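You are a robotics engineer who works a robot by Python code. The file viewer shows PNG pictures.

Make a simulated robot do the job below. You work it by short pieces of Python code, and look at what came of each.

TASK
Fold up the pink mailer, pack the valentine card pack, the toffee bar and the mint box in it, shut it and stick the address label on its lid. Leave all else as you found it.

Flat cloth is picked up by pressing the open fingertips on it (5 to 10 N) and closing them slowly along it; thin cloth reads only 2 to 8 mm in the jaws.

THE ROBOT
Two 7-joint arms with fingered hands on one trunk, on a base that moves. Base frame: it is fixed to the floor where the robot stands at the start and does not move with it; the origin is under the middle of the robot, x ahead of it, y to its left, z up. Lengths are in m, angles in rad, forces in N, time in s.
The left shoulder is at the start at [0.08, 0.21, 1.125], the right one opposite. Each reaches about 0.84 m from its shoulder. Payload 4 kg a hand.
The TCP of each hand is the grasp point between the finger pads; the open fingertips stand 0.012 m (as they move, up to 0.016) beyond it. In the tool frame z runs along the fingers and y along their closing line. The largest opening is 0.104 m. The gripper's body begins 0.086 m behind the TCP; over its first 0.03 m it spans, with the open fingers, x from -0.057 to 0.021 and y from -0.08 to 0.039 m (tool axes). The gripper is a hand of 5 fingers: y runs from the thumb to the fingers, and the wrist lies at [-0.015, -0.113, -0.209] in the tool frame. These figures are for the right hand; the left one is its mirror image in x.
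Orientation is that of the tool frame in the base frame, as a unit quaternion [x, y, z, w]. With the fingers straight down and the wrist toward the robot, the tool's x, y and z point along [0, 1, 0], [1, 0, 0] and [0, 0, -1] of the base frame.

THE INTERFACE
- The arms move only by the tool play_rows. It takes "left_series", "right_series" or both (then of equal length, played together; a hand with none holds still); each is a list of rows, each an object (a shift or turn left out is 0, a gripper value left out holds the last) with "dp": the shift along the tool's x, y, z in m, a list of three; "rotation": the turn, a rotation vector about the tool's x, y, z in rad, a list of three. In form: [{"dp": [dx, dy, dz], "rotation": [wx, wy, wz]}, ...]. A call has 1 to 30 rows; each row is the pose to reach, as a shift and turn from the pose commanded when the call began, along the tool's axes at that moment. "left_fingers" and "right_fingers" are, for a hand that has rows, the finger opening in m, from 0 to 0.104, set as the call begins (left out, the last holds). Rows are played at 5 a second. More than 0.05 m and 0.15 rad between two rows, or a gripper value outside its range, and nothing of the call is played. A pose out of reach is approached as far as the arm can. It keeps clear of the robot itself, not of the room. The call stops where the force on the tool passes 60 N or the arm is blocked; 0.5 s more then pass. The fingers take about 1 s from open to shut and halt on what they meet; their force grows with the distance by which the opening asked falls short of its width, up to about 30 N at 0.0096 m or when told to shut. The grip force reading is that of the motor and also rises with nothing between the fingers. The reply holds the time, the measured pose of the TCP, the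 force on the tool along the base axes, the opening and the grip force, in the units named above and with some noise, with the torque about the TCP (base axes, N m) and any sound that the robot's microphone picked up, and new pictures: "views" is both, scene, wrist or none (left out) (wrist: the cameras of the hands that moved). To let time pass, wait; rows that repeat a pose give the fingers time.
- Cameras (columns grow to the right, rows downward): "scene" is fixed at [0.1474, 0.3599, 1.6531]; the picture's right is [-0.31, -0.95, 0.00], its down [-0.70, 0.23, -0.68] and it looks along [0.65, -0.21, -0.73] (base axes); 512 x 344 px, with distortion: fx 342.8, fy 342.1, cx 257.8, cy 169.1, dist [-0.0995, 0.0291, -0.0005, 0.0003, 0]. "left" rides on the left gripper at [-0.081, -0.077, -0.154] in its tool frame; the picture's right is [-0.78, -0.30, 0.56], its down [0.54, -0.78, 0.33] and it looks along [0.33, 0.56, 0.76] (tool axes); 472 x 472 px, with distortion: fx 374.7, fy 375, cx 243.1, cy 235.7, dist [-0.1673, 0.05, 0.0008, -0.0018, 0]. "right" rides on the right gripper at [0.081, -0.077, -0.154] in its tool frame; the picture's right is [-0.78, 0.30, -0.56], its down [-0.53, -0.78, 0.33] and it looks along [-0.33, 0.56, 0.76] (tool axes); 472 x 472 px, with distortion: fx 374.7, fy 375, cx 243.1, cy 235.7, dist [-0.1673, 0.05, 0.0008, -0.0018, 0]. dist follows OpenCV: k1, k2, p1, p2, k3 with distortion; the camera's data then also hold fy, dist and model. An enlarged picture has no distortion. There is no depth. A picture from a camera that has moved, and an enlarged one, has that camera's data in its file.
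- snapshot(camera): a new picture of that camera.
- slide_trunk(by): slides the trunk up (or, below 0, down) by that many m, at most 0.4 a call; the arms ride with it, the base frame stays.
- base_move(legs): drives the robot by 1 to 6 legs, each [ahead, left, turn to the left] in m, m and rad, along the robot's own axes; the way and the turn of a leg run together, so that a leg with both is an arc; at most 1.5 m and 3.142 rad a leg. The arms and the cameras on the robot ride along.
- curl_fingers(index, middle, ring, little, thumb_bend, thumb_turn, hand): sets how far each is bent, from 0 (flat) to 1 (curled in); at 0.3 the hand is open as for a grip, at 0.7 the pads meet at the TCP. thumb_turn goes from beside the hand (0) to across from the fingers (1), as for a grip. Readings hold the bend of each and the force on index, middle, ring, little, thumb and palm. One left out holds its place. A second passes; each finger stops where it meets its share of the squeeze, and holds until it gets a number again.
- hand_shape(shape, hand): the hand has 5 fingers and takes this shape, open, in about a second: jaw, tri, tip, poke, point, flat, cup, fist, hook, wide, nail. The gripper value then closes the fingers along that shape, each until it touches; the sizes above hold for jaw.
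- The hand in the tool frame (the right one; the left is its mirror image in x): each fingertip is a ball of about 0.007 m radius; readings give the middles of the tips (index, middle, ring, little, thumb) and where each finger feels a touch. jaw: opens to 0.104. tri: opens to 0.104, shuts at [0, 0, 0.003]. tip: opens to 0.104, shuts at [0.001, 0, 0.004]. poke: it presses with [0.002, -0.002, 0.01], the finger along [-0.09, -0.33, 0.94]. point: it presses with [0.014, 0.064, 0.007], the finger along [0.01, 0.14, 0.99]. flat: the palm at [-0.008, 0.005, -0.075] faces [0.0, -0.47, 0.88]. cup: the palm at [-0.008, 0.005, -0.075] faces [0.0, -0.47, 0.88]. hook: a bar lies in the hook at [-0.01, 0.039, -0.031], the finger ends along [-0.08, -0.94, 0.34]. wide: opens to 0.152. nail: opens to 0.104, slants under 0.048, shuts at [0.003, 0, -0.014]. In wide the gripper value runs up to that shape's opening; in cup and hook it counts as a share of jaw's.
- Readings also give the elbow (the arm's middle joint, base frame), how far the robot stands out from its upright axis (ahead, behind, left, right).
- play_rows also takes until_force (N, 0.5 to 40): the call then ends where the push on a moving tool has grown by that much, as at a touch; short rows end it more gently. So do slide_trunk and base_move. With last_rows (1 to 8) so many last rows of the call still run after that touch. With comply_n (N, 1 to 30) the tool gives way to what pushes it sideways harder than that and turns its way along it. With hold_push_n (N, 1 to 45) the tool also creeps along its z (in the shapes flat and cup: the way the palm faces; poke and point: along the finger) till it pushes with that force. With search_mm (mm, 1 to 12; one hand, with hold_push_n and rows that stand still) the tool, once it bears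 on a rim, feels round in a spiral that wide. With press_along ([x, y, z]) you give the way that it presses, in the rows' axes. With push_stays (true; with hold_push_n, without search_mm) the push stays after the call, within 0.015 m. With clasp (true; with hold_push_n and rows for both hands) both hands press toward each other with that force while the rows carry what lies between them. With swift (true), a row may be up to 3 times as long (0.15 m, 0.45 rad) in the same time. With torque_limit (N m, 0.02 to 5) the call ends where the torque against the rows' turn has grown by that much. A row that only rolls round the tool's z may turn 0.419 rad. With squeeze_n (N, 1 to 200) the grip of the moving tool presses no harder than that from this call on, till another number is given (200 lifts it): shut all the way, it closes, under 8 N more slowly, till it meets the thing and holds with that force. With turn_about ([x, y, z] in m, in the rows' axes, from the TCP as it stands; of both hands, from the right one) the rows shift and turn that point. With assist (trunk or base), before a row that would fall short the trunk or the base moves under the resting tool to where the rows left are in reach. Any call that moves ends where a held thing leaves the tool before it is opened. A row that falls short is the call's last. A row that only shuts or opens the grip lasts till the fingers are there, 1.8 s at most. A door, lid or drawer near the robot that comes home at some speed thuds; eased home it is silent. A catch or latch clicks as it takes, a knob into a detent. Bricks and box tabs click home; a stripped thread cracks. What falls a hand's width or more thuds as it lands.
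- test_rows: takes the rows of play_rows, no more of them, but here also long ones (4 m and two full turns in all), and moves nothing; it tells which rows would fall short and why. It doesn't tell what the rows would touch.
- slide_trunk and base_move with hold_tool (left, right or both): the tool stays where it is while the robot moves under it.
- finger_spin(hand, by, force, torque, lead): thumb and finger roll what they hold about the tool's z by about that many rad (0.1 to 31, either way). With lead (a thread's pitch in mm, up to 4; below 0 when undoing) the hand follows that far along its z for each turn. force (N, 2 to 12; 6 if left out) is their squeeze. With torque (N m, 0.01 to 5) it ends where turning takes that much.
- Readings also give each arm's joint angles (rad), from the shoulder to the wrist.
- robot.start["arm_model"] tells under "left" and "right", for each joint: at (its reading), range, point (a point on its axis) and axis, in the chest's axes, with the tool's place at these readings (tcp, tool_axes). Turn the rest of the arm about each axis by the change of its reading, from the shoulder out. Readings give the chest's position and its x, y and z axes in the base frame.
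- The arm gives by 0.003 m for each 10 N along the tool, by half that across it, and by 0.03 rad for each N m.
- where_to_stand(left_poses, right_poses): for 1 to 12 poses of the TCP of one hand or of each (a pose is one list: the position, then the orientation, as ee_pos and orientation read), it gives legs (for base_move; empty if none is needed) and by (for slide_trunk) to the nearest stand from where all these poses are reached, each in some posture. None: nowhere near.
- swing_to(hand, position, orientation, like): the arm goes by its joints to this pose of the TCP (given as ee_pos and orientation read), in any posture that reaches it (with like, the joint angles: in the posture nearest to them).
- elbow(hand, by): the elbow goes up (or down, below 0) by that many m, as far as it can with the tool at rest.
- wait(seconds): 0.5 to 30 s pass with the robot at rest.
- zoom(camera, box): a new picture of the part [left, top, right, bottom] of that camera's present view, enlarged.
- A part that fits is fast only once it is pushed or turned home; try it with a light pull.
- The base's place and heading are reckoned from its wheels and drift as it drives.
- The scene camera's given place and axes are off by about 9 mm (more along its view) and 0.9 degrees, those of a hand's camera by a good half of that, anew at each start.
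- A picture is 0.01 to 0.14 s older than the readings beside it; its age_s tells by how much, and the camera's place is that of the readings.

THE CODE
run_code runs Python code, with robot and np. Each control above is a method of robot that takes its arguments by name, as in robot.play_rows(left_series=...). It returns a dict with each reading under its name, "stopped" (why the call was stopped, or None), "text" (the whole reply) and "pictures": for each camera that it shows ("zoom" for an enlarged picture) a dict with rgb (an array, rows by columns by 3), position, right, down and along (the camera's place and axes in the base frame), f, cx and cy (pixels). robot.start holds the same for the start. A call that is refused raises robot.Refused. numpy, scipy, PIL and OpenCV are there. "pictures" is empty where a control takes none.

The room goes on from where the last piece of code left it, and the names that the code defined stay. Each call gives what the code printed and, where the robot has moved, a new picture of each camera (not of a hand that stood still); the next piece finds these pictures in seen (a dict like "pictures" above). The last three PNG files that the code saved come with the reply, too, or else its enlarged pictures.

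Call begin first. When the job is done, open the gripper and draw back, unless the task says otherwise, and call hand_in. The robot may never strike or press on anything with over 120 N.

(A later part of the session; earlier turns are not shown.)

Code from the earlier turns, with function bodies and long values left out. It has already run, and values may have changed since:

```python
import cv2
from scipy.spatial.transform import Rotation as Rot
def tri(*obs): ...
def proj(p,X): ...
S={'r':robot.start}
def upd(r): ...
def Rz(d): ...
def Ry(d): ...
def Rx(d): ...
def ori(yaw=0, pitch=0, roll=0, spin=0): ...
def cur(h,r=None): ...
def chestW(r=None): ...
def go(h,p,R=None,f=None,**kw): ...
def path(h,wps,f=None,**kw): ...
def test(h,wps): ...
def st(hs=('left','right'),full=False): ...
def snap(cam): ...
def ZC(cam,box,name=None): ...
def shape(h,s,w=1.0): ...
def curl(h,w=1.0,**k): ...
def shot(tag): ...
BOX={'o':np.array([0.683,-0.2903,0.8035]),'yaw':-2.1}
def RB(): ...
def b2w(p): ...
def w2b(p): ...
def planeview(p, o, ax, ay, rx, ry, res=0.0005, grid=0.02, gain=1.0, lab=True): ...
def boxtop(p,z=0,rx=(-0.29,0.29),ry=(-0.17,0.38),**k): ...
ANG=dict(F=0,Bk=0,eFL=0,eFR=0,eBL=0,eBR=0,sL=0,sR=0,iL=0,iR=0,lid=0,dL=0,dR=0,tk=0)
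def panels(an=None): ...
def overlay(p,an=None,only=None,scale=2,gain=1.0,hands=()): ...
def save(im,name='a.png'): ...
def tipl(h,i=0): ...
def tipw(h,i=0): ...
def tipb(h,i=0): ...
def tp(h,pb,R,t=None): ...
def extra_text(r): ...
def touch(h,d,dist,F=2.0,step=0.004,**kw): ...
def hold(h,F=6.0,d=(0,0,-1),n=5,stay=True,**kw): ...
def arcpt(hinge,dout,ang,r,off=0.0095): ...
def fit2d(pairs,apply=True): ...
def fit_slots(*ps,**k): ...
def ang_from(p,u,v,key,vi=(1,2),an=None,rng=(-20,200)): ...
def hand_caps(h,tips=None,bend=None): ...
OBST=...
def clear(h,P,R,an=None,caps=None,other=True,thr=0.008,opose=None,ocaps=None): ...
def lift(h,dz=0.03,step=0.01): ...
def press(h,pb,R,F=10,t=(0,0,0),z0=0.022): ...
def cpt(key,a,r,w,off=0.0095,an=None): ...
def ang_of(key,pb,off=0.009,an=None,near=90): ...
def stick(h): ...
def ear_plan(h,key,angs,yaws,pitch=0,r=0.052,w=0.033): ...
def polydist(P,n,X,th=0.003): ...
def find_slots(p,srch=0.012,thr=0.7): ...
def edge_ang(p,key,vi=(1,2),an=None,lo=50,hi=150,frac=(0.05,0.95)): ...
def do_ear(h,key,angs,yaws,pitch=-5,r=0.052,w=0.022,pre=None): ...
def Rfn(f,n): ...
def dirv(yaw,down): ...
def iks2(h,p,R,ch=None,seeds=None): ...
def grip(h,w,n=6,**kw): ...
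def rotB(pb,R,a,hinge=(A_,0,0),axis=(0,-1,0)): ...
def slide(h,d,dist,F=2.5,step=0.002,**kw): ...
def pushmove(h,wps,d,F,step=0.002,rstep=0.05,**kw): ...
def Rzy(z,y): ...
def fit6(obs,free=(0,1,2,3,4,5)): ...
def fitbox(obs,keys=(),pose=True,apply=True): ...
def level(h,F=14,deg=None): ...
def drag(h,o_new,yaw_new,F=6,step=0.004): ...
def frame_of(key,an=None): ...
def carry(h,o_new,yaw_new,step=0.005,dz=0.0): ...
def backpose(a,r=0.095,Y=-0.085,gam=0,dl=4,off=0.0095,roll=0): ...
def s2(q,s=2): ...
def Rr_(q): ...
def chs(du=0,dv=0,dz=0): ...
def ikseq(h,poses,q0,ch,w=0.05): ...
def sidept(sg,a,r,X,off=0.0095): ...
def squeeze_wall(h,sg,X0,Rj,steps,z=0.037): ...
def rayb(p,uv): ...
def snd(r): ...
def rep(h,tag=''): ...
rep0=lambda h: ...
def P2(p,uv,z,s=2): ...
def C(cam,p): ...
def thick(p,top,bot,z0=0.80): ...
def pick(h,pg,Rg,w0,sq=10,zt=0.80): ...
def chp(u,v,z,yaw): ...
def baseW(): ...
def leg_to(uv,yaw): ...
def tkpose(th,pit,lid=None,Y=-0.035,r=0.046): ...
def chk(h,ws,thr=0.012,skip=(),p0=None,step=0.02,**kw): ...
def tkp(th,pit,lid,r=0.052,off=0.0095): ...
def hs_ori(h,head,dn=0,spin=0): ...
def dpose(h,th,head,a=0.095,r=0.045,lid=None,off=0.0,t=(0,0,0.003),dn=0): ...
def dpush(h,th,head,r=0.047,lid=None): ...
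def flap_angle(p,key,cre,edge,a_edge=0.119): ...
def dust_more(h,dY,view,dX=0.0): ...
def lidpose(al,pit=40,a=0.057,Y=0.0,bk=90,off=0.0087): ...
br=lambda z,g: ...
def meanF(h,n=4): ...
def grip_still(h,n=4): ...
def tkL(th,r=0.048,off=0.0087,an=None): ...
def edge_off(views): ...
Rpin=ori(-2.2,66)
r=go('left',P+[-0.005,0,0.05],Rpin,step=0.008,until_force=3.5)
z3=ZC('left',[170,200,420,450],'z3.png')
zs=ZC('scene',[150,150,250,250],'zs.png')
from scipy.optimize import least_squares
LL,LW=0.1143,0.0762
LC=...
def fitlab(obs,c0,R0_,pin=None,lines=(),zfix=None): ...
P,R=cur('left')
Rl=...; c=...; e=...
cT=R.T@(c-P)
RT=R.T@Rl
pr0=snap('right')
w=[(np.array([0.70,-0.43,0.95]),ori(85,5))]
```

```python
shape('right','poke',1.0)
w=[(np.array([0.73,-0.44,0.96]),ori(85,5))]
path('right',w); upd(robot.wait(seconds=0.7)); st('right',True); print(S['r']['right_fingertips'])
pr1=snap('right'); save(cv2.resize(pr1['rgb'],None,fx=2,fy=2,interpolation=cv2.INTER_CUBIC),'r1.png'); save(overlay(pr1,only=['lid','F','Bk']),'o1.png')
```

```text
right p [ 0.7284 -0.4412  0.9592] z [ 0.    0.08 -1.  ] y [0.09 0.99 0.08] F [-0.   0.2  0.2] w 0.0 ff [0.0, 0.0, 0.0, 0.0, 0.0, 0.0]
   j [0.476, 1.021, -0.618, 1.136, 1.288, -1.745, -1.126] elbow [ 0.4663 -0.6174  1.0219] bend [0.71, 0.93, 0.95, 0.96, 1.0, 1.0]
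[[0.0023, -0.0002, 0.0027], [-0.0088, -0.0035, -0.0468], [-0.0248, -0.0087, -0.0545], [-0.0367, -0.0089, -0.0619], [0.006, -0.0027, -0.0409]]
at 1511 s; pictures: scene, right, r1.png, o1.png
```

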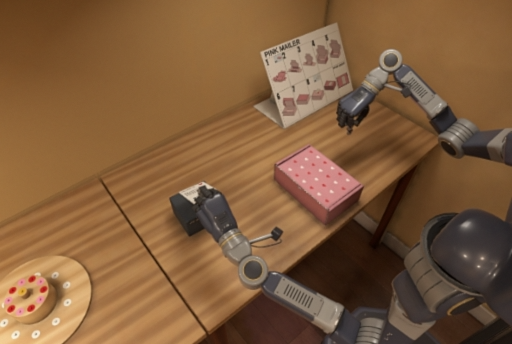

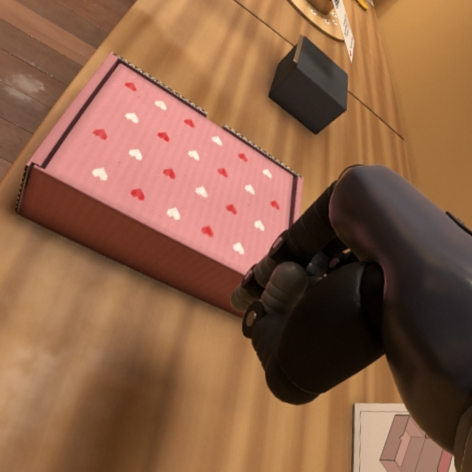

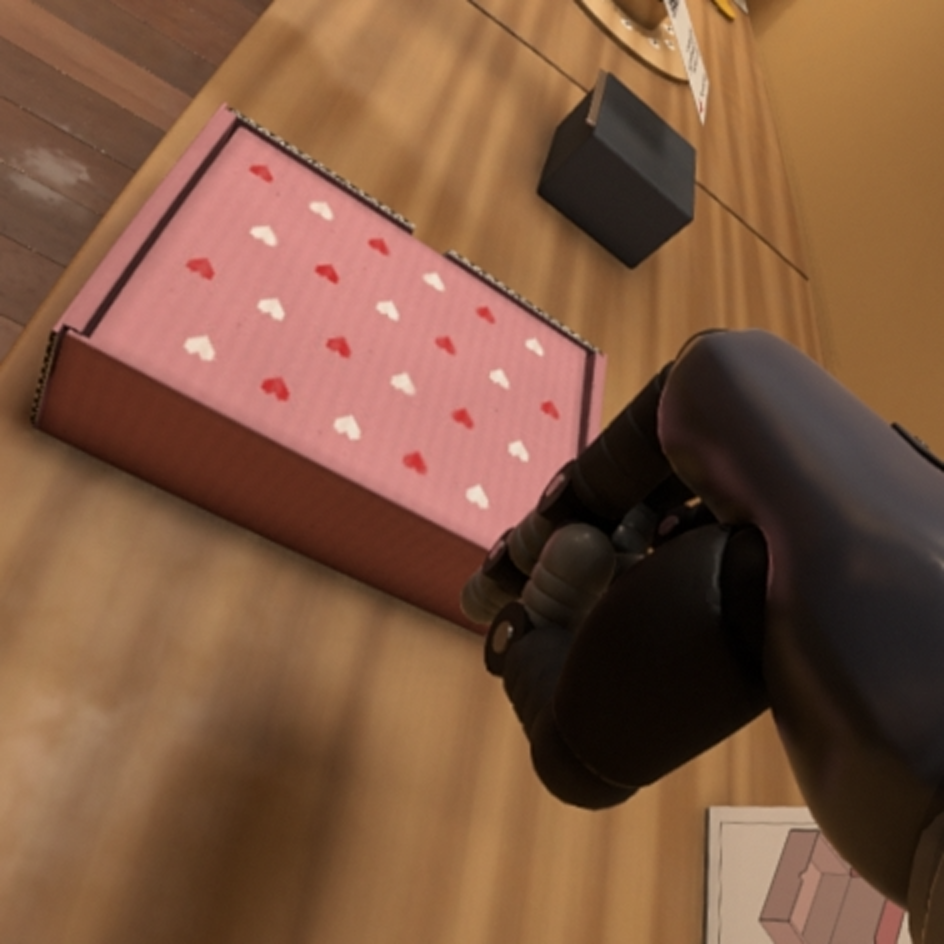

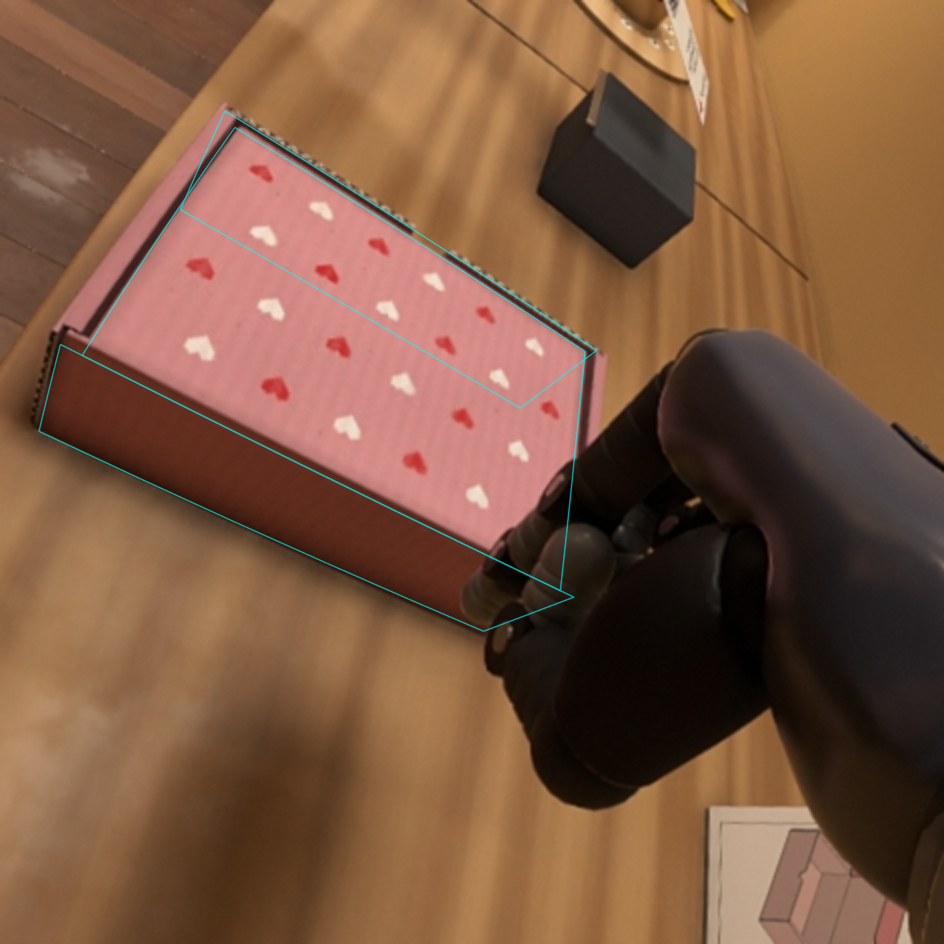

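```python
s2=lambda q:((q[0]+.5)/2-.5,(q[1]+.5)/2-.5)
for nm,a,b,z in (('FN',(240,126),(221,174),0.870),('FF',(587,353),(536,312),0.870),('HN',(90,338),(190,387),0.875)):
    print(nm,P2(pr1,a,z).round(4),P2(pr0,b,z).round(4),tri((pr1,*s2(a)),(pr0,*s2(b))))
H1=[[(261,174),(321,210),(378,246),(433,281),(486,315),(535,347)],[(264,236),(327,273),(387,310),(445,345),(499,378),(550,409)],[(201,268),(271,308),(339,347),(402,383),(462,418),(518,451)],[(200,348),(275,388),(347,427),(415,463),(477,496)]]
for i,row in enumerate(H1): print([P2(pr1,q,0.871+0.001*i)[:2].round(3).tolist() for q in row])
# side-wall outer top corners
print(P2(pr1,(224,105),0.876),P2(pr1,(604,356),0.876),P2(pr1,(54,326),0.876))
```

```text
FN [ 0.5948 -0.2227  0.87  ] [ 0.5958 -0.2221  0.87  ] (array([ 0.5952, -0.2261,  0.8729]), [0.0001, 0.0001])
FF [ 0.8119 -0.2181  0.87  ] [ 0.8191 -0.2139  0.87  ] (array([ 0.7978, -0.242 ,  0.8896]), [0.0007, 0.0007])
HN [ 0.5981 -0.372   0.875 ] [ 0.5993 -0.3717  0.875 ] (array([ 0.5986, -0.374 ,  0.878 ]), [0.0, 0.0])
[[0.615, -0.245], [0.647, -0.244], [0.679, -0.243], [0.711, -0.242], [0.744, -0.241], [0.777, -0.241]]
[[0.631, -0.28], [0.663, -0.279], [0.695, -0.279], [0.727, -0.278], [0.759, -0.277], [0.792, -0.276]]
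[[0.617, -0.316], [0.649, -0.315], [0.681, -0.314], [0.713, -0.314], [0.745, -0.313], [0.778, -0.313]]
[[0.632, -0.352], [0.664, -0.351], [0.697, -0.35], [0.729, -0.349], [0.761, -0.348]]
[ 0.5842 -0.2236  0.876 ] [ 0.8196 -0.219   0.876 ] [ 0.5862 -0.3754  0.876 ]
at 1511 s; pictures: none, as the robot has not moved
```

```python
LIDC=np.array([0.704,-0.296,0.873]); LYAW=-88.6
def hand_for(tilt,dz=0,dx=0,dy=0,dyaw=0):
    Rt=Rz(LYAW+dyaw)@Ry(tilt); far=LIDC+Rz(LYAW)@[LL/2+dx,dy,0]+[0,0,0.0015+dz]
    c=far-Rt@[LL/2,0,0]; Rh=Rt@RT.T; return c-Rh@cT,Rh
Ph,Rh=hand_for(29,0.04); print(Ph,Rh.round(2))
w=[(np.array([0.73,0.03,0.985]),ori(-15,65)),(np.array([0.70,-0.10,0.985]),ori(-50,65)),(Ph+[0,0.03,0.015],Rh),(Ph,Rh)]
OBST.pop('label',None)
print(test('left',w+[hand_for(29,0)])); chk('left',w+[hand_for(29,0)],thr=0.03)
ikseq('left',w+[hand_for(29,0)],S['r']['left_joint angles'],chestW())
```

```text
[ 0.7033 -0.2619  0.9649] [[ 0.99  0.11  0.08]
 [ 0.12 -0.4  -0.91]
 [-0.07  0.91 -0.41]]
every row is in reach
left fingertips at the last pose, as now bent (base frame): [[0.743, -0.015, 0.927], [0.757, -0.008, 0.928], [0.745, 0.061, 0.946], [0.752, 0.07, 0.946], [0.747, -0.006, 0.918]]
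   ('lid', 'thumb2') (30, [-0.034, 0.001, 0.123])
   [ 1.26  0.17 -0.71  1.63  1.79 -0.78 -1.52] elbow [ 0.25 -0.04  0.9 ] err 0.000 0.000
   [ 1.13  0.33 -0.81  1.49  1.98 -1.16 -1.49] elbow [0.28 0.01 0.91] err 0.000 0.000
   [ 0.61  0.66 -0.79  1.05  2.26 -1.38 -1.57] elbow [0.39 0.03 0.95] err 0.000 0.000
   [ 0.54  0.64 -0.8   1.03  2.26 -1.33 -1.62] elbow [0.39 0.02 0.94] err 0.000 0.000
   [ 0.5   0.63 -0.79  0.9   2.28 -1.38 -1.74] elbow [0.39 0.01 0.94] err 0.000 0.000
at 1511 s; pictures: scene
```

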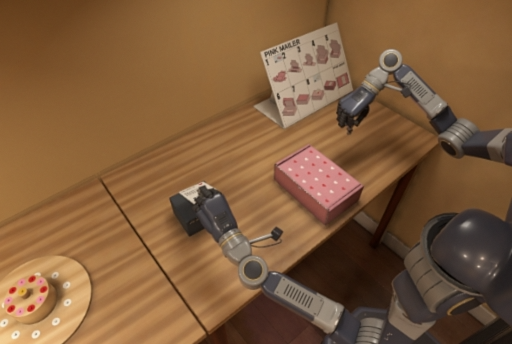

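```python
r=path('left',w,step=0.015,rstep=0.07); upd(robot.wait(seconds=0.7)); st('left',True)
pr2=snap('right'); pl2=snap('left')
def labW():
    P,R=cur('left'); return P+R@cT,R@RT
def drawlab(p,c,Rl,scale=2,im=None,col=(0,255,255)):
    im=cv2.resize(p['rgb'],None,fx=scale,fy=scale,interpolation=cv2.INTER_CUBIC) if im is None else im
    Q=np.array([c+Rl@LC[k] for k in ('FL','FR','NR','NL')]); Q=np.vstack([np.linspace(Q[i],Q[(i+1)%4],6) for i in range(4)])
    q=(proj(p,Q)+0.5)*scale-0.5; cv2.polylines(im,[np.round(q*16).astype(np.int32)],True,col,1,cv2.LINE_AA,4); return im
save(drawlab(pr2,LIDC,Rz(LYAW),im=drawlab(pr2,*labW()),col=(0,255,0)),'r2.png'); save(drawlab(pl2,LIDC,Rz(LYAW),im=drawlab(pl2,*labW()),col=(0,255,0)),'l2.png')
```

```text
left p [ 0.7009 -0.2608  0.9617] z [ 0.08 -0.91 -0.41] y [ 0.1  -0.4   0.91] F [ 0.2  0.8 -0.1] w 0.0001 ff [3.6, 3.0, 0.0, 0.0, 6.6, 0.0]
   j [0.586, 0.658, -0.902, 1.042, 2.327, -1.307, -1.646] elbow [0.3879 0.0351 0.9504] bend [0.7, 0.7, 1.0, 1.0, 0.7, 1.0]
at 1517 s; pictures: scene, left, r2.png, l2.png
```

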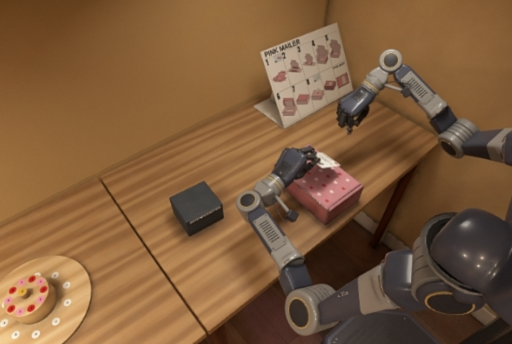

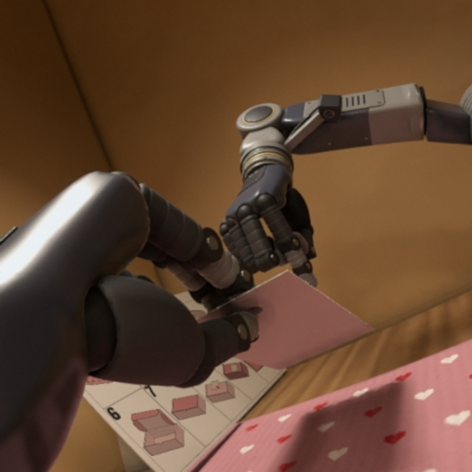

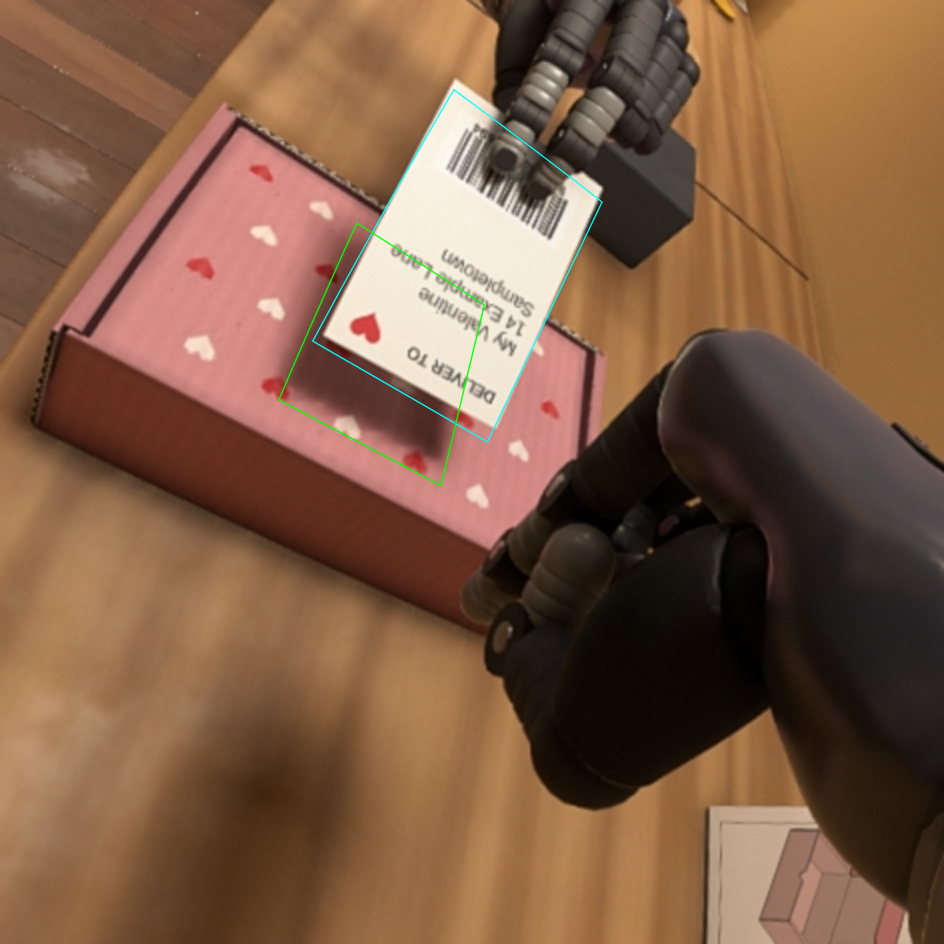

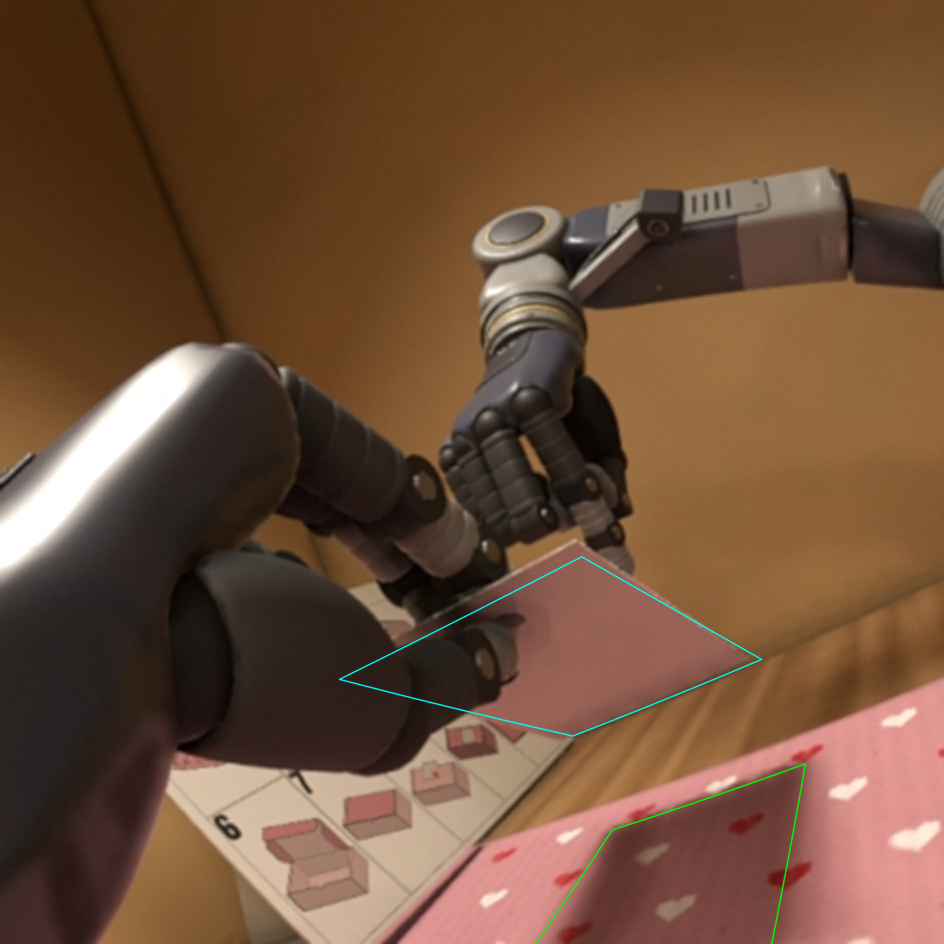

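```python
P,R=cur('left'); pin=P+R@[0,0,0.003]
ob=[(pr2,k,s2(q),1) for k,q in (('NR',(456,79)),('FR',(323,335)),('FL',(494,429)),('NL',(602,187)))]
for extra in ([],[(pl2,'NR',s2((576,540)),0.7),(pl2,'FL',s2((558,738)),0.5)]):
    c,Rl,e=fitlab(ob+extra,*labW(),pin=pin)
    print(c,Rot.from_matrix(Rl).as_euler('ZYX',degrees=True),e,'pin',Rl.T@(pin-c)); print({k:(c+Rl@LC[k]).round(4).tolist() for k in LC})
zl5=ZC('left',[240,240,420,420],'z5.png')
```

```text
[ 0.7016 -0.2972  0.9406] [-86.6462  30.4057  -1.1001] [-0.1 -0.8 -0.2  0.1  0.3  0.3  0.3  0.4  0.2] pin [-0.0391  0.0014  0.0001]
{'FL': [0.7425, -0.3439, 0.9111], 'FR': [0.6665, -0.349, 0.9123], 'NR': [0.6607, -0.2506, 0.9702], 'NL': [0.7368, -0.2454, 0.9689]}
[ 0.7015 -0.2977  0.9412] [-86.8729  29.5148  -1.0109] [-0.2 -0.7 -0.1 -0.4  0.8  0.3  0.2  0.6  0.3  0.2  0.5  0.7 -0.1] pin [-0.0392  0.0015 -0.    ]
{'FL': [0.7422, -0.3449, 0.9125], 'FR': [0.6662, -0.3498, 0.9137], 'NR': [0.6608, -0.2504, 0.97], 'NL': [0.7368, -0.2456, 0.9688]}
at 1517 s; pictures: z5.png
```

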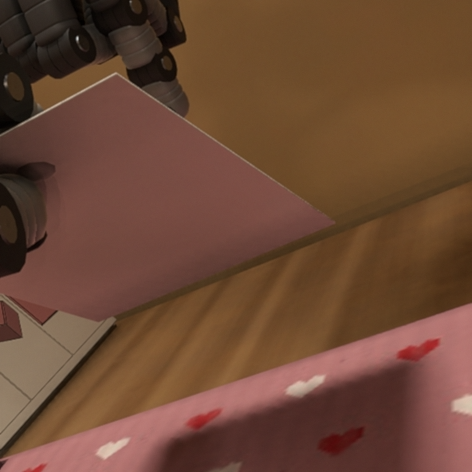

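```python
cT=R.T@(c-P); RT=R.T@Rl
Ph,Rh=hand_for(28,0.008); print(Ph); chk('left',[(Ph,Rh)],thr=0.02)
r=go('left',Ph,Rh,step=0.006,rstep=0.03); upd(robot.wait(seconds=0.7)); st('left'); print(r['left_touch'])
zr=ZC('right',[110,60,310,260],None); zl5=ZC('left',[200,230,420,450],'z5.png')
save(drawlab(zr,LIDC,Rz(LYAW),im=drawlab(zr,*labW()),col=(0,255,0)),'r2.png')
```

```text
[ 0.7046 -0.2653  0.9288]
   path clear
left p [ 0.7036 -0.2664  0.9315] z [ 0.05 -0.92 -0.38] y [ 0.07 -0.38  0.92] F [-0.  -0.1  1.1] w 0.0001 ff [3.6, 3.0, 0.0, 0.1, 6.5, 0.1]
[[-0.0078, -0.0005, 0.0037], [0.0086, 0.0011, 0.003], None, None, [-0.0002, -0.0015, 0.0029]]
at 1519 s; pictures: scene, left, z5.png, r2.png
```

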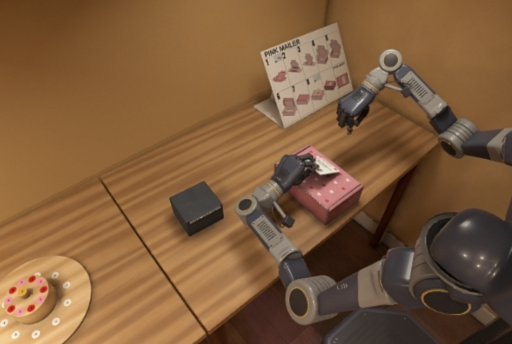

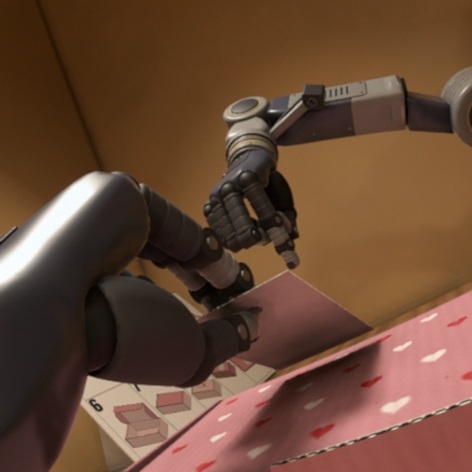

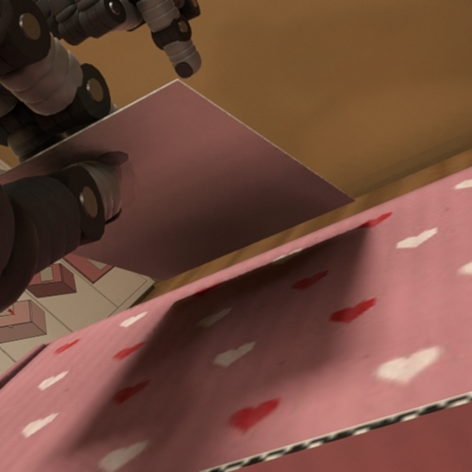

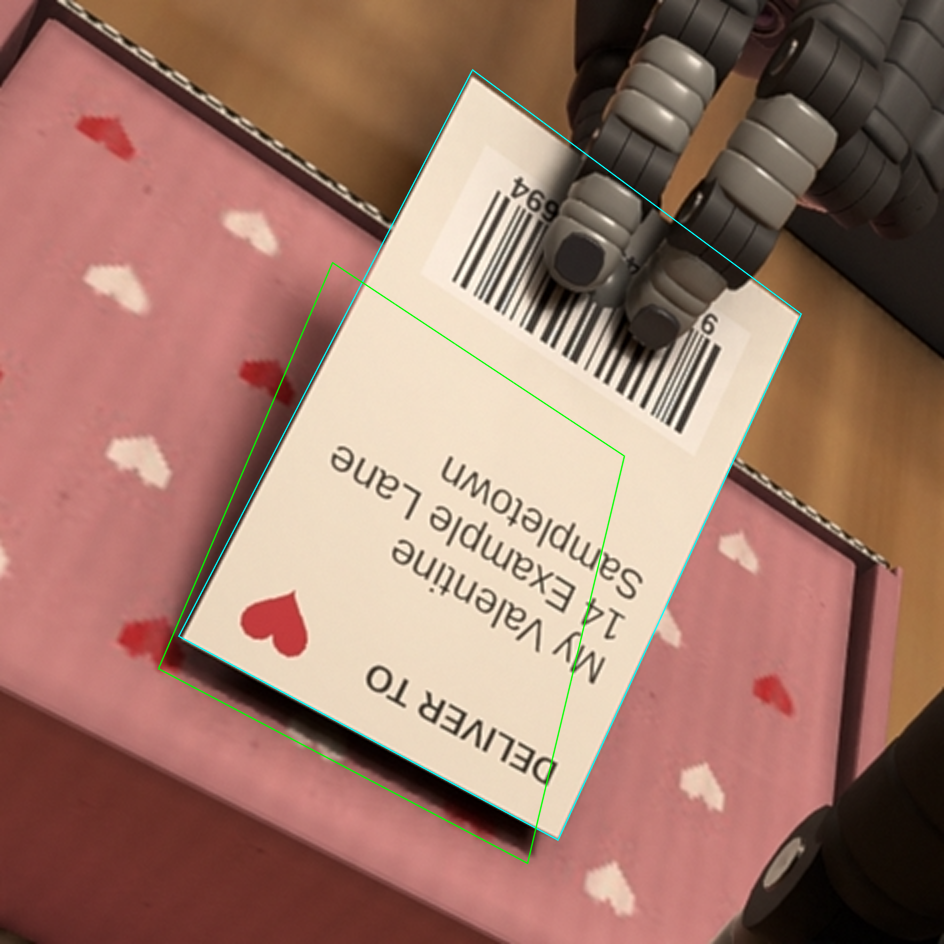

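```python
FE=LIDC+Rz(LYAW)@[LL/2,0,0]+[0,0,0.0015]; dp_=LL/2+0.0392
def arc(th): 
    return FE-Rz(LYAW)@Ry(th)@[dp_,-0.0015,0]-Rh@[0,0,0.003],Rh
print(arc(28)[0],hand_for(28)[0])
for th in (20,16,13): print(th,arc(th)[0],clear('left',*arc(th),thr=0.02))
r=go('left',*arc(27),step=0.003,until_force=2.5); upd(robot.wait(seconds=0.7)); st('left'); print(r['left_touch'],snd(r))
zr=ZC('right',[110,60,310,260],None); zl5=ZC('left',[200,230,420,450],'z5.png')
save(drawlab(zr,LIDC,Rz(LYAW),im=drawlab(zr,*labW()),col=(0,255,0)),'r2.png')
```

```text
[ 0.7047 -0.2653  0.9209] [ 0.7046 -0.2653  0.9208]
20 [ 0.7045 -0.2598  0.9086] [('F', 'thumb2', 15), ('lid', 'thumb2', 12), ('lid', 'thumb3', 15), ('tk', 'thumb2', 14), ('tk', 'thumb3', 18)]
16 [ 0.7045 -0.2577  0.9022] [('F', 'thumb1', 20), ('F', 'thumb2', 8), ('F', 'thumb3', 15), ('lid', 'thumb2', 6), ('lid', 'thumb3', 8), ('tk', 'thumb2', 7), ('tk', 'thumb3', 11)]
13 [ 0.7045 -0.2565  0.8973] [('F', 'thumb1', 18), ('F', 'thumb2', 3), ('F', 'thumb3', 11), ('lid', 'index3', 18), ('lid', 'middle3', 19), ('lid', 'thumb2', 1), ('lid', 'thumb3', 4), ('tk', 'thumb2', 2), ('tk', 'thumb3', 7)]
left p [ 0.7061 -0.2649  0.919 ] z [ 0.04 -0.92 -0.38] y [ 0.07 -0.38  0.92] F [ 0.3 -0.7  0.2] w 0.0001 ff [3.7, 2.9, 0.0, 0.0, 6.6, 0.0]
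[[-0.0077, -0.0009, 0.004], [0.0089, 0.0005, 0.0034], None, None, [-0.0005, -0.001, 0.0033]] []
at 1522 s; pictures: scene, left, z5.png, r2.png
```

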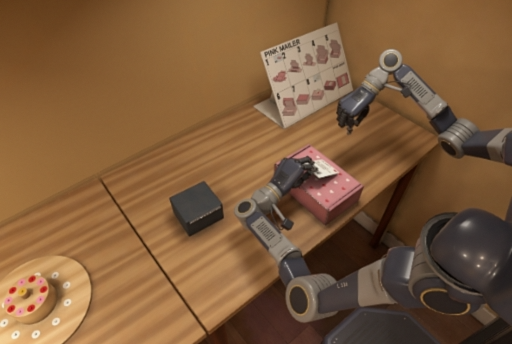

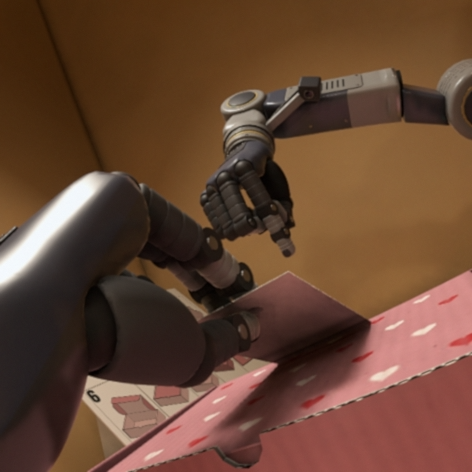

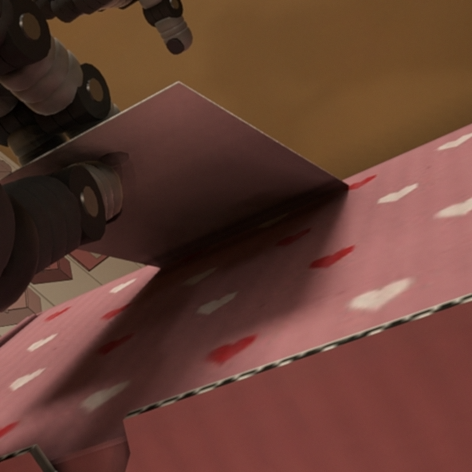

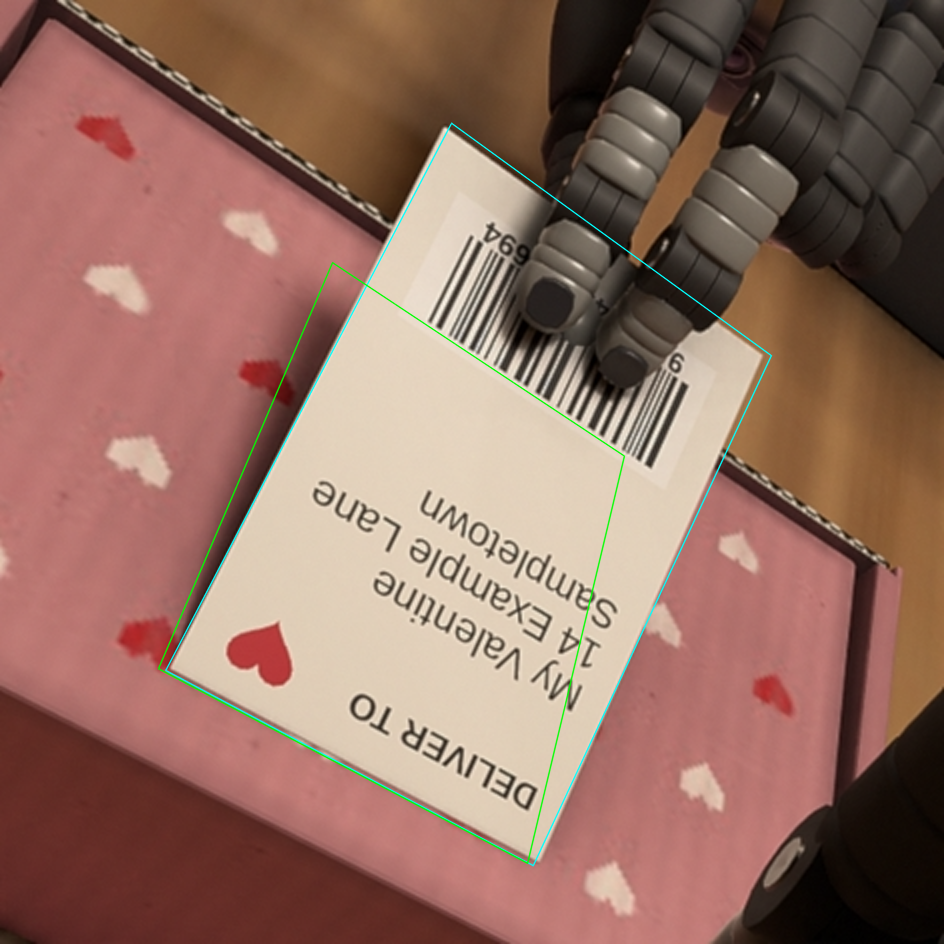

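```python
r=path('left',[arc(t) for t in (25,23,21,19,17)],step=0.003,until_force=3.0); upd(robot.wait(seconds=0.7)); st('left'); print(r['left_touch'],snd(r))
zr=ZC('right',[110,60,310,260],None); zl5=ZC('left',[200,230,420,450],'z5.png')
save(drawlab(zr,LIDC,Rz(LYAW),col=(0,255,0)),'r2.png')
```

```text
left p [ 0.7044 -0.258   0.9028] z [ 0.05 -0.92 -0.39] y [ 0.08 -0.39  0.92] F [ 0.1 -0.7 -0.1] w 0.0001 ff [4.3, 2.7, 0.1, 0.0, 6.9, 0.1]
[[-0.0074, -0.0013, 0.005], [0.0092, 0.0007, 0.004], None, None, [-0.0005, -0.0011, 0.0017]] []
at 1525 s; pictures: scene, left, z5.png, r2.png
```

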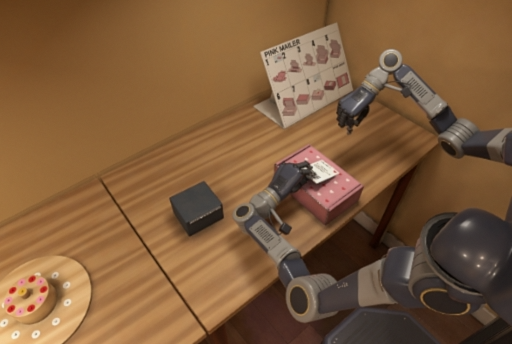

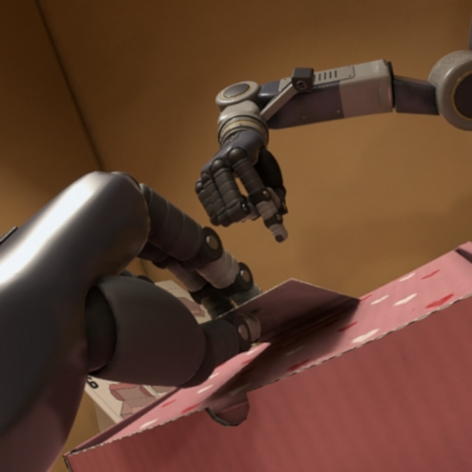

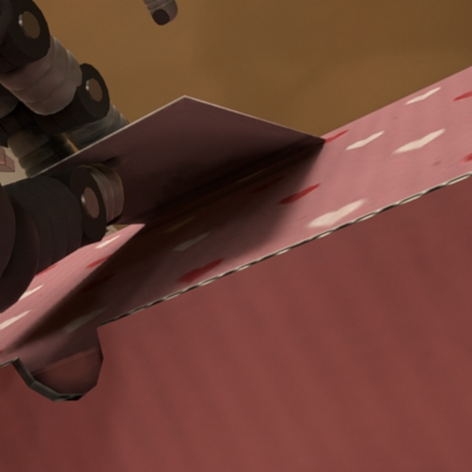

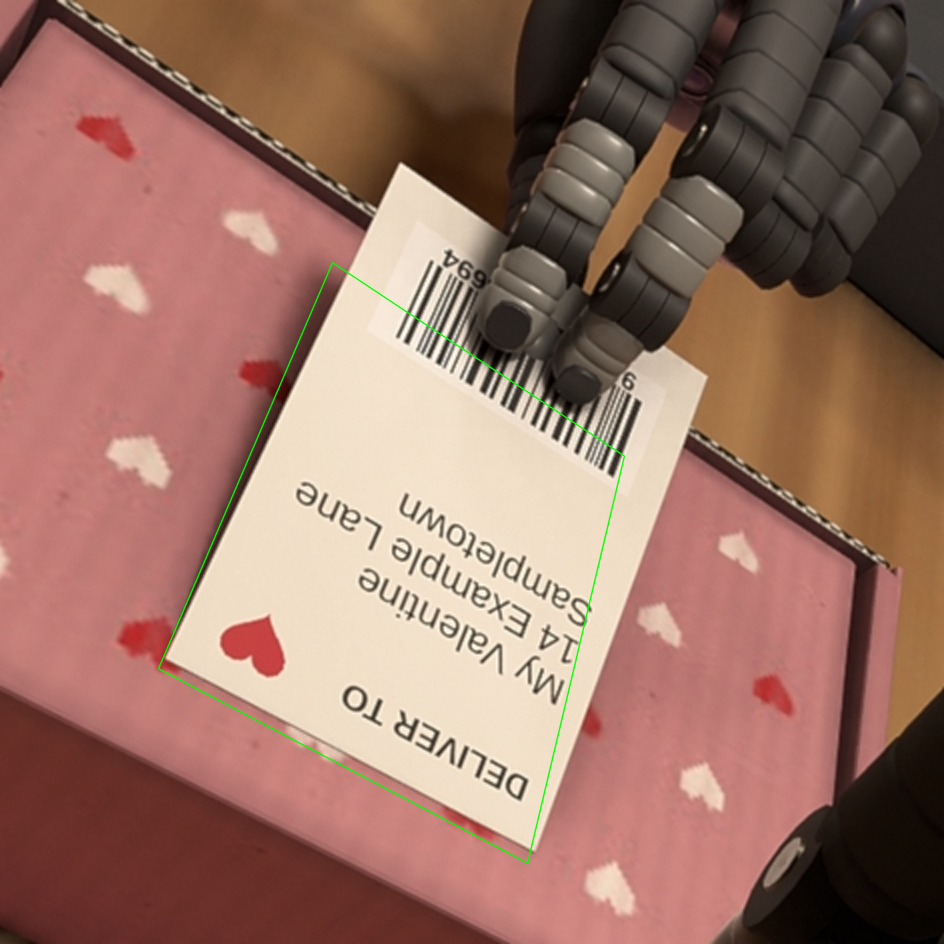

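```python
P,R=cur('left'); go('left',P+[0,-0.002,0],R,step=0.002); 
Rr=ori(85,18); tI=tipl('right',0)
def rpose(p): return np.array(p)-Rr@tI,Rr
pinp=np.array([0.7052,-0.344,0.8745+0.0025+0.007])
w=[rpose(pinp+[0,-0.03,0.05]),rpose(pinp+[0,0,0.012])]
print(test('right',w+[rpose(pinp)])); chk('right',w+[rpose(pinp)],thr=0.025)
```

```text
every row is in reach
right fingertips at the last pose, as now bent (base frame): [[0.781, -0.08, 0.884], [0.797, -0.096, 0.93], [0.814, -0.098, 0.937], [0.826, -0.098, 0.943], [0.782, -0.097, 0.925]]
   ('lid', 'index3') (2, [0.049, 0.003, 0.085])
   ('Bk', 'index3') (24, [0.049, 0.003, 0.085])
   ('Bk', 'thumb2') (21, [0.049, 0.003, 0.085])
   ('Bk', 'thumb3') (24, [0.049, 0.003, 0.085])
   ('lid', 'index2') (18, [0.049, 0.003, 0.085])
   ('lid', 'thumb2') (20, [0.049, 0.003, 0.085])
   ('lid', 'thumb3') (23, [0.049, 0.003, 0.085])
at 1525 s; pictures: scene
```

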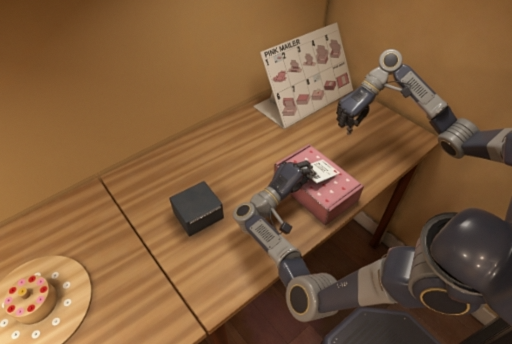

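```python
path('right',w,step=0.015,rstep=0.08); upd(robot.wait(seconds=0.6)); st(); print(tipw('right',0))
zr=ZC('right',[130,130,370,370],None); zl5=ZC('left',[200,200,420,420],'z5.png')
save(drawlab(zr,LIDC,Rz(LYAW),col=(0,255,0)),'r2.png')
```

```text
left p [ 0.7049 -0.2601  0.9029] z [ 0.04 -0.92 -0.39] y [ 0.08 -0.39  0.92] F [-0.2 -0.9 -0.7] w 0.0001 ff [3.9, 2.7, 0.1, 0.0, 6.3, 0.1]
right p [ 0.7104 -0.3434  0.8996] z [ 0.03  0.31 -0.95] y [0.08 0.95 0.31] F [ 0.5 -0.4 -0.3] w 0.0 ff [0.0, 0.0, 0.0, 0.0, 0.0, 0.0]
[ 0.7082 -0.3425  0.897 ]
at 1528 s; pictures: scene, right, z5.png, r2.png
```

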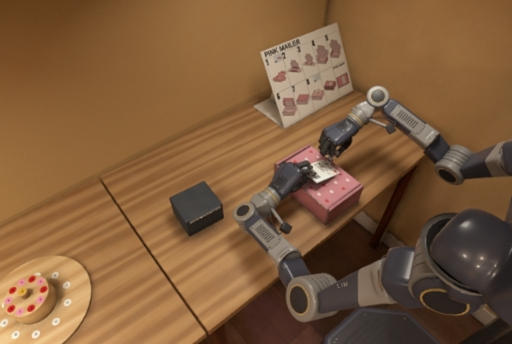

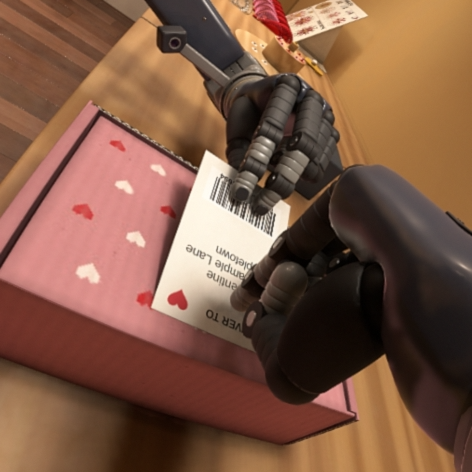

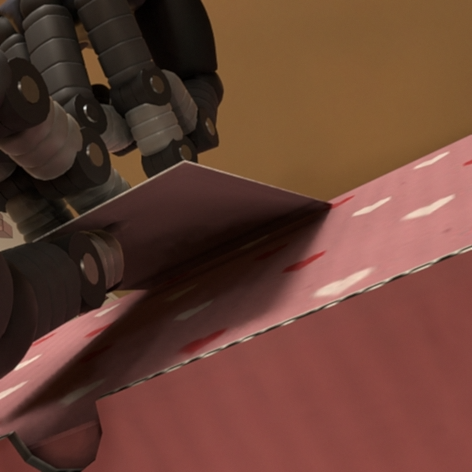

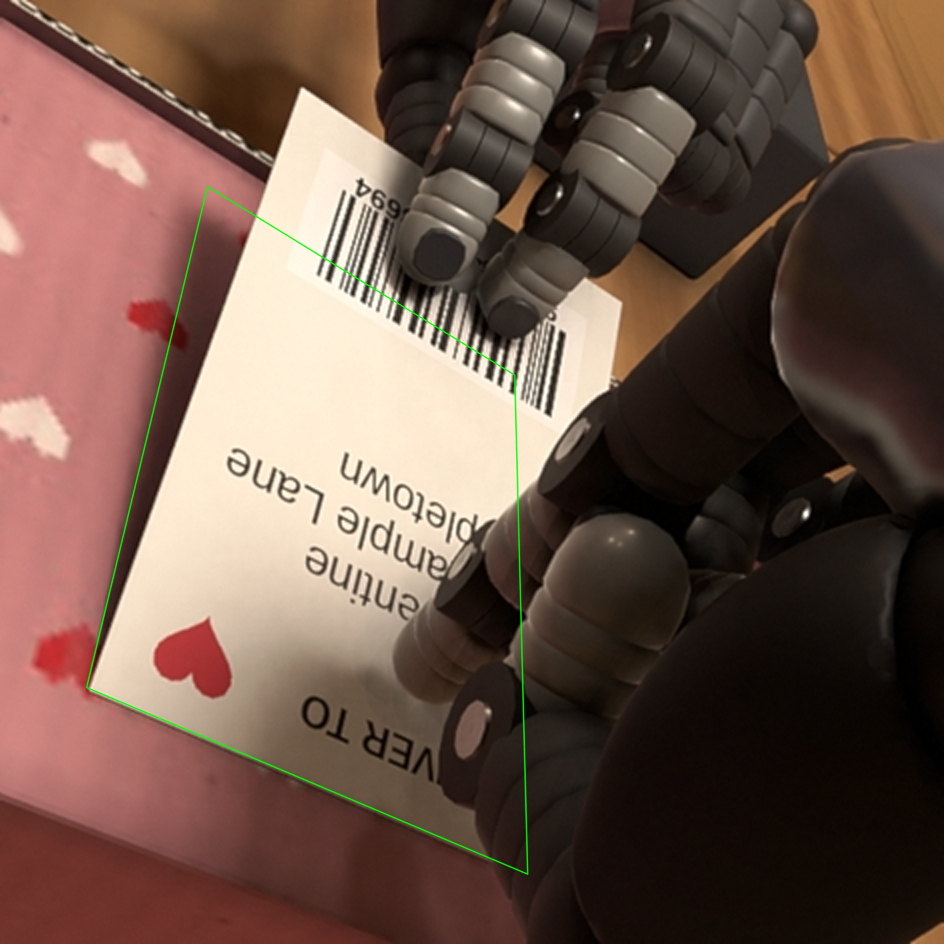

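```python
P,R=cur('right'); r=go('right',P+[-0.002,-0.002,-0.006],R,step=0.003); 
r=touch('right',(0,0,-1),0.014,1.2,step=0.002); print(tipw('right',0)); st()
r=hold('right',2.0,n=5); print(tipw('right',0),snd(r)); st()
zr=ZC('right',[130,130,370,370],None); zl5=ZC('left',[200,200,420,420],'z5.png')
save(drawlab(zr,LIDC,Rz(LYAW),col=(0,255,0)),'r2.png')
```

```text
STOPPED: stopped in row 4 (right hand): the force on the tool changed by as much as was asked; the commanded pose now lies on the row's line, as far along as the tool got
stopped in row 4 (right hand): the force on the tool changed by as much as was asked; the commanded pose now lies on the row's line, as far along as the tool got
[ 0.7044 -0.3459  0.8866]
left p [ 0.705  -0.2601  0.903 ] z [ 0.04 -0.92 -0.39] y [ 0.08 -0.39  0.92] F [0.6 0.2 0.6] w 0.0001 ff [4.1, 2.6, 0.1, 0.0, 6.5, 0.0]
right p [ 0.7066 -0.3467  0.8892] z [ 0.03  0.31 -0.95] y [0.08 0.95 0.31] F [-1.   0.4  0.4] w 0.0 ff [0.1, 0.0, 0.0, 0.0, 0.1, 0.0]
None 
[ 0.706  -0.3452  0.887 ] []
left p [ 0.7048 -0.26    0.9029] z [ 0.05 -0.92 -0.39] y [ 0.08 -0.39  0.92] F [-0.5 -0.5  0.3] w 0.0001 ff [4.0, 2.4, 0.0, 0.0, 6.8, 0.1]
right p [ 0.7082 -0.3471  0.8892] z [ 0.03  0.31 -0.95] y [0.08 0.95 0.31] F [ 0.7 -0.9  2.1] w 0.0 ff [2.7, 0.1, 0.0, 0.0, 0.0, 0.1]
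at 1531 s; pictures: scene, right, z5.png, r2.png
```

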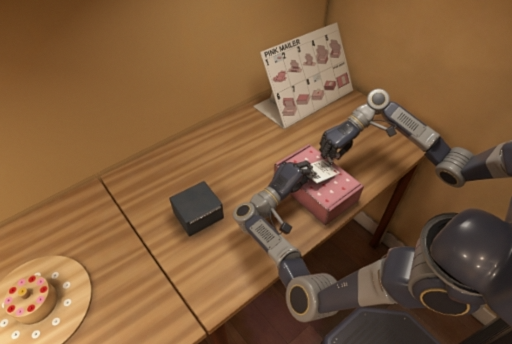

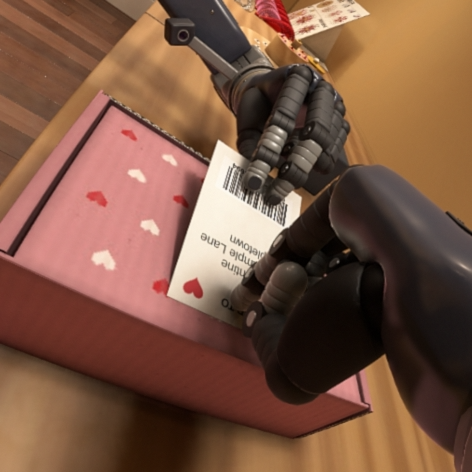

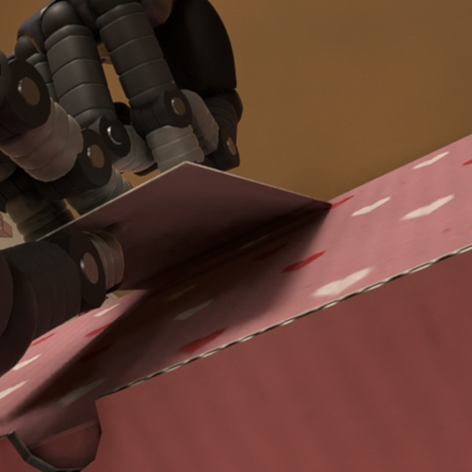

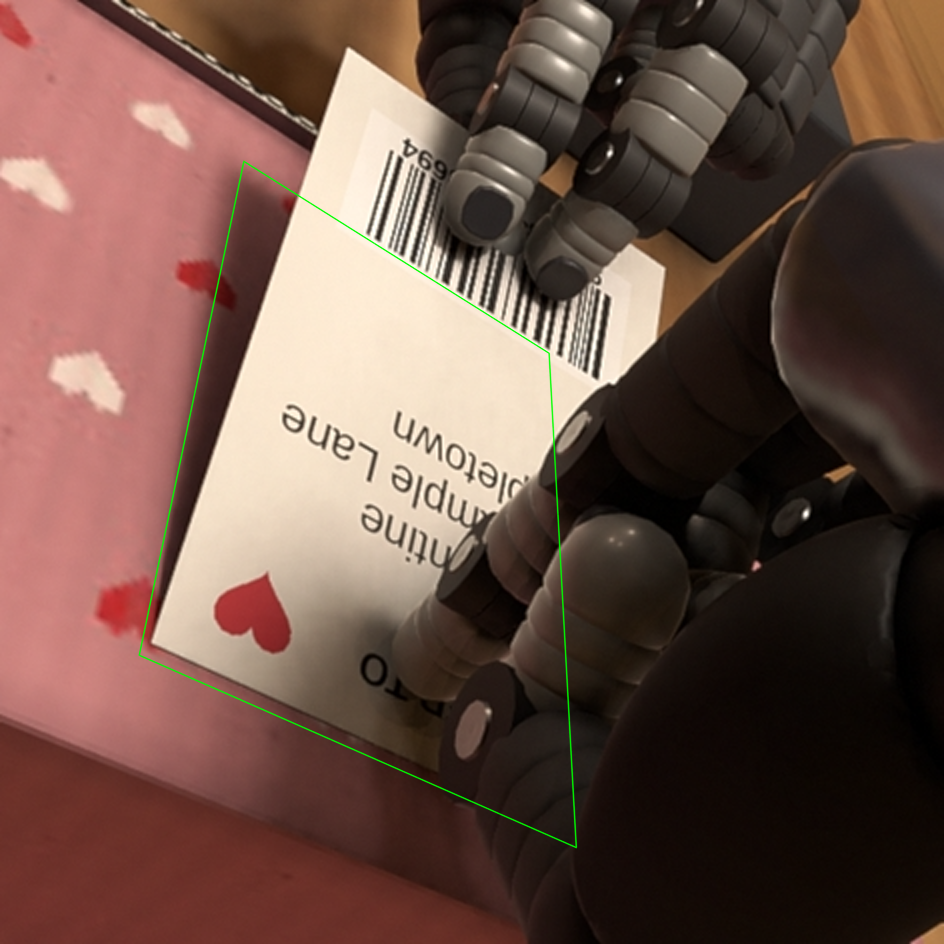

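```python
r=grip('left',0.008,6); st(); print(r['left_touch'],extra_text(r))
P,R=cur('left'); r=go('left',P+[0,0.012,0],R,step=0.002); st(); print(r['left_touch'])
zr=ZC('right',[130,130,370,370],None); zl5=ZC('left',[200,200,420,420],'z5.png')
save(drawlab(zr,LIDC,Rz(LYAW),col=(0,255,0)),'r2.png')
```

```text
left p [ 0.7048 -0.2602  0.9028] z [ 0.05 -0.92 -0.39] y [ 0.08 -0.39  0.92] F [ 0.7  0.1 -0.2] w 0.008 ff [0.0, 0.1, 0.1, 0.0, 0.3, 0.0]
right p [ 0.7081 -0.3464  0.8895] z [ 0.03  0.31 -0.95] y [0.08 0.95 0.31] F [-0.3 -0.1  0.6] w 0.0 ff [2.1, 0.0, 0.0, 0.1, 0.1, 0.0]
[None, None, None, None, [0.0001, -0.0056, 0.0019]] 
left p [ 0.7049 -0.246   0.9026] z [ 0.05 -0.92 -0.39] y [ 0.08 -0.39  0.92] F [0.3 0.3 0.1] w 0.0083 ff [0.1, 0.1, 0.0, 0.0, 0.2, 0.0]
right p [ 0.708  -0.3461  0.8892] z [ 0.03  0.31 -0.95] y [0.08 0.95 0.31] F [-0.7 -0.4  1.6] w 0.0 ff [1.6, 0.1, 0.0, 0.1, 0.0, 0.0]
Traceback (most recent call last):
  File "code226", line 2, in <module>
    P,R=cur('left'); r=go('left',P+[0,0.012,0],R,step=0.002); st(); print(r['left_touch'])
                                                                          ~^^^^^^^^^^^^^^
KeyError: 'left_touch'
at 1535 s; pictures: scene, left
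```

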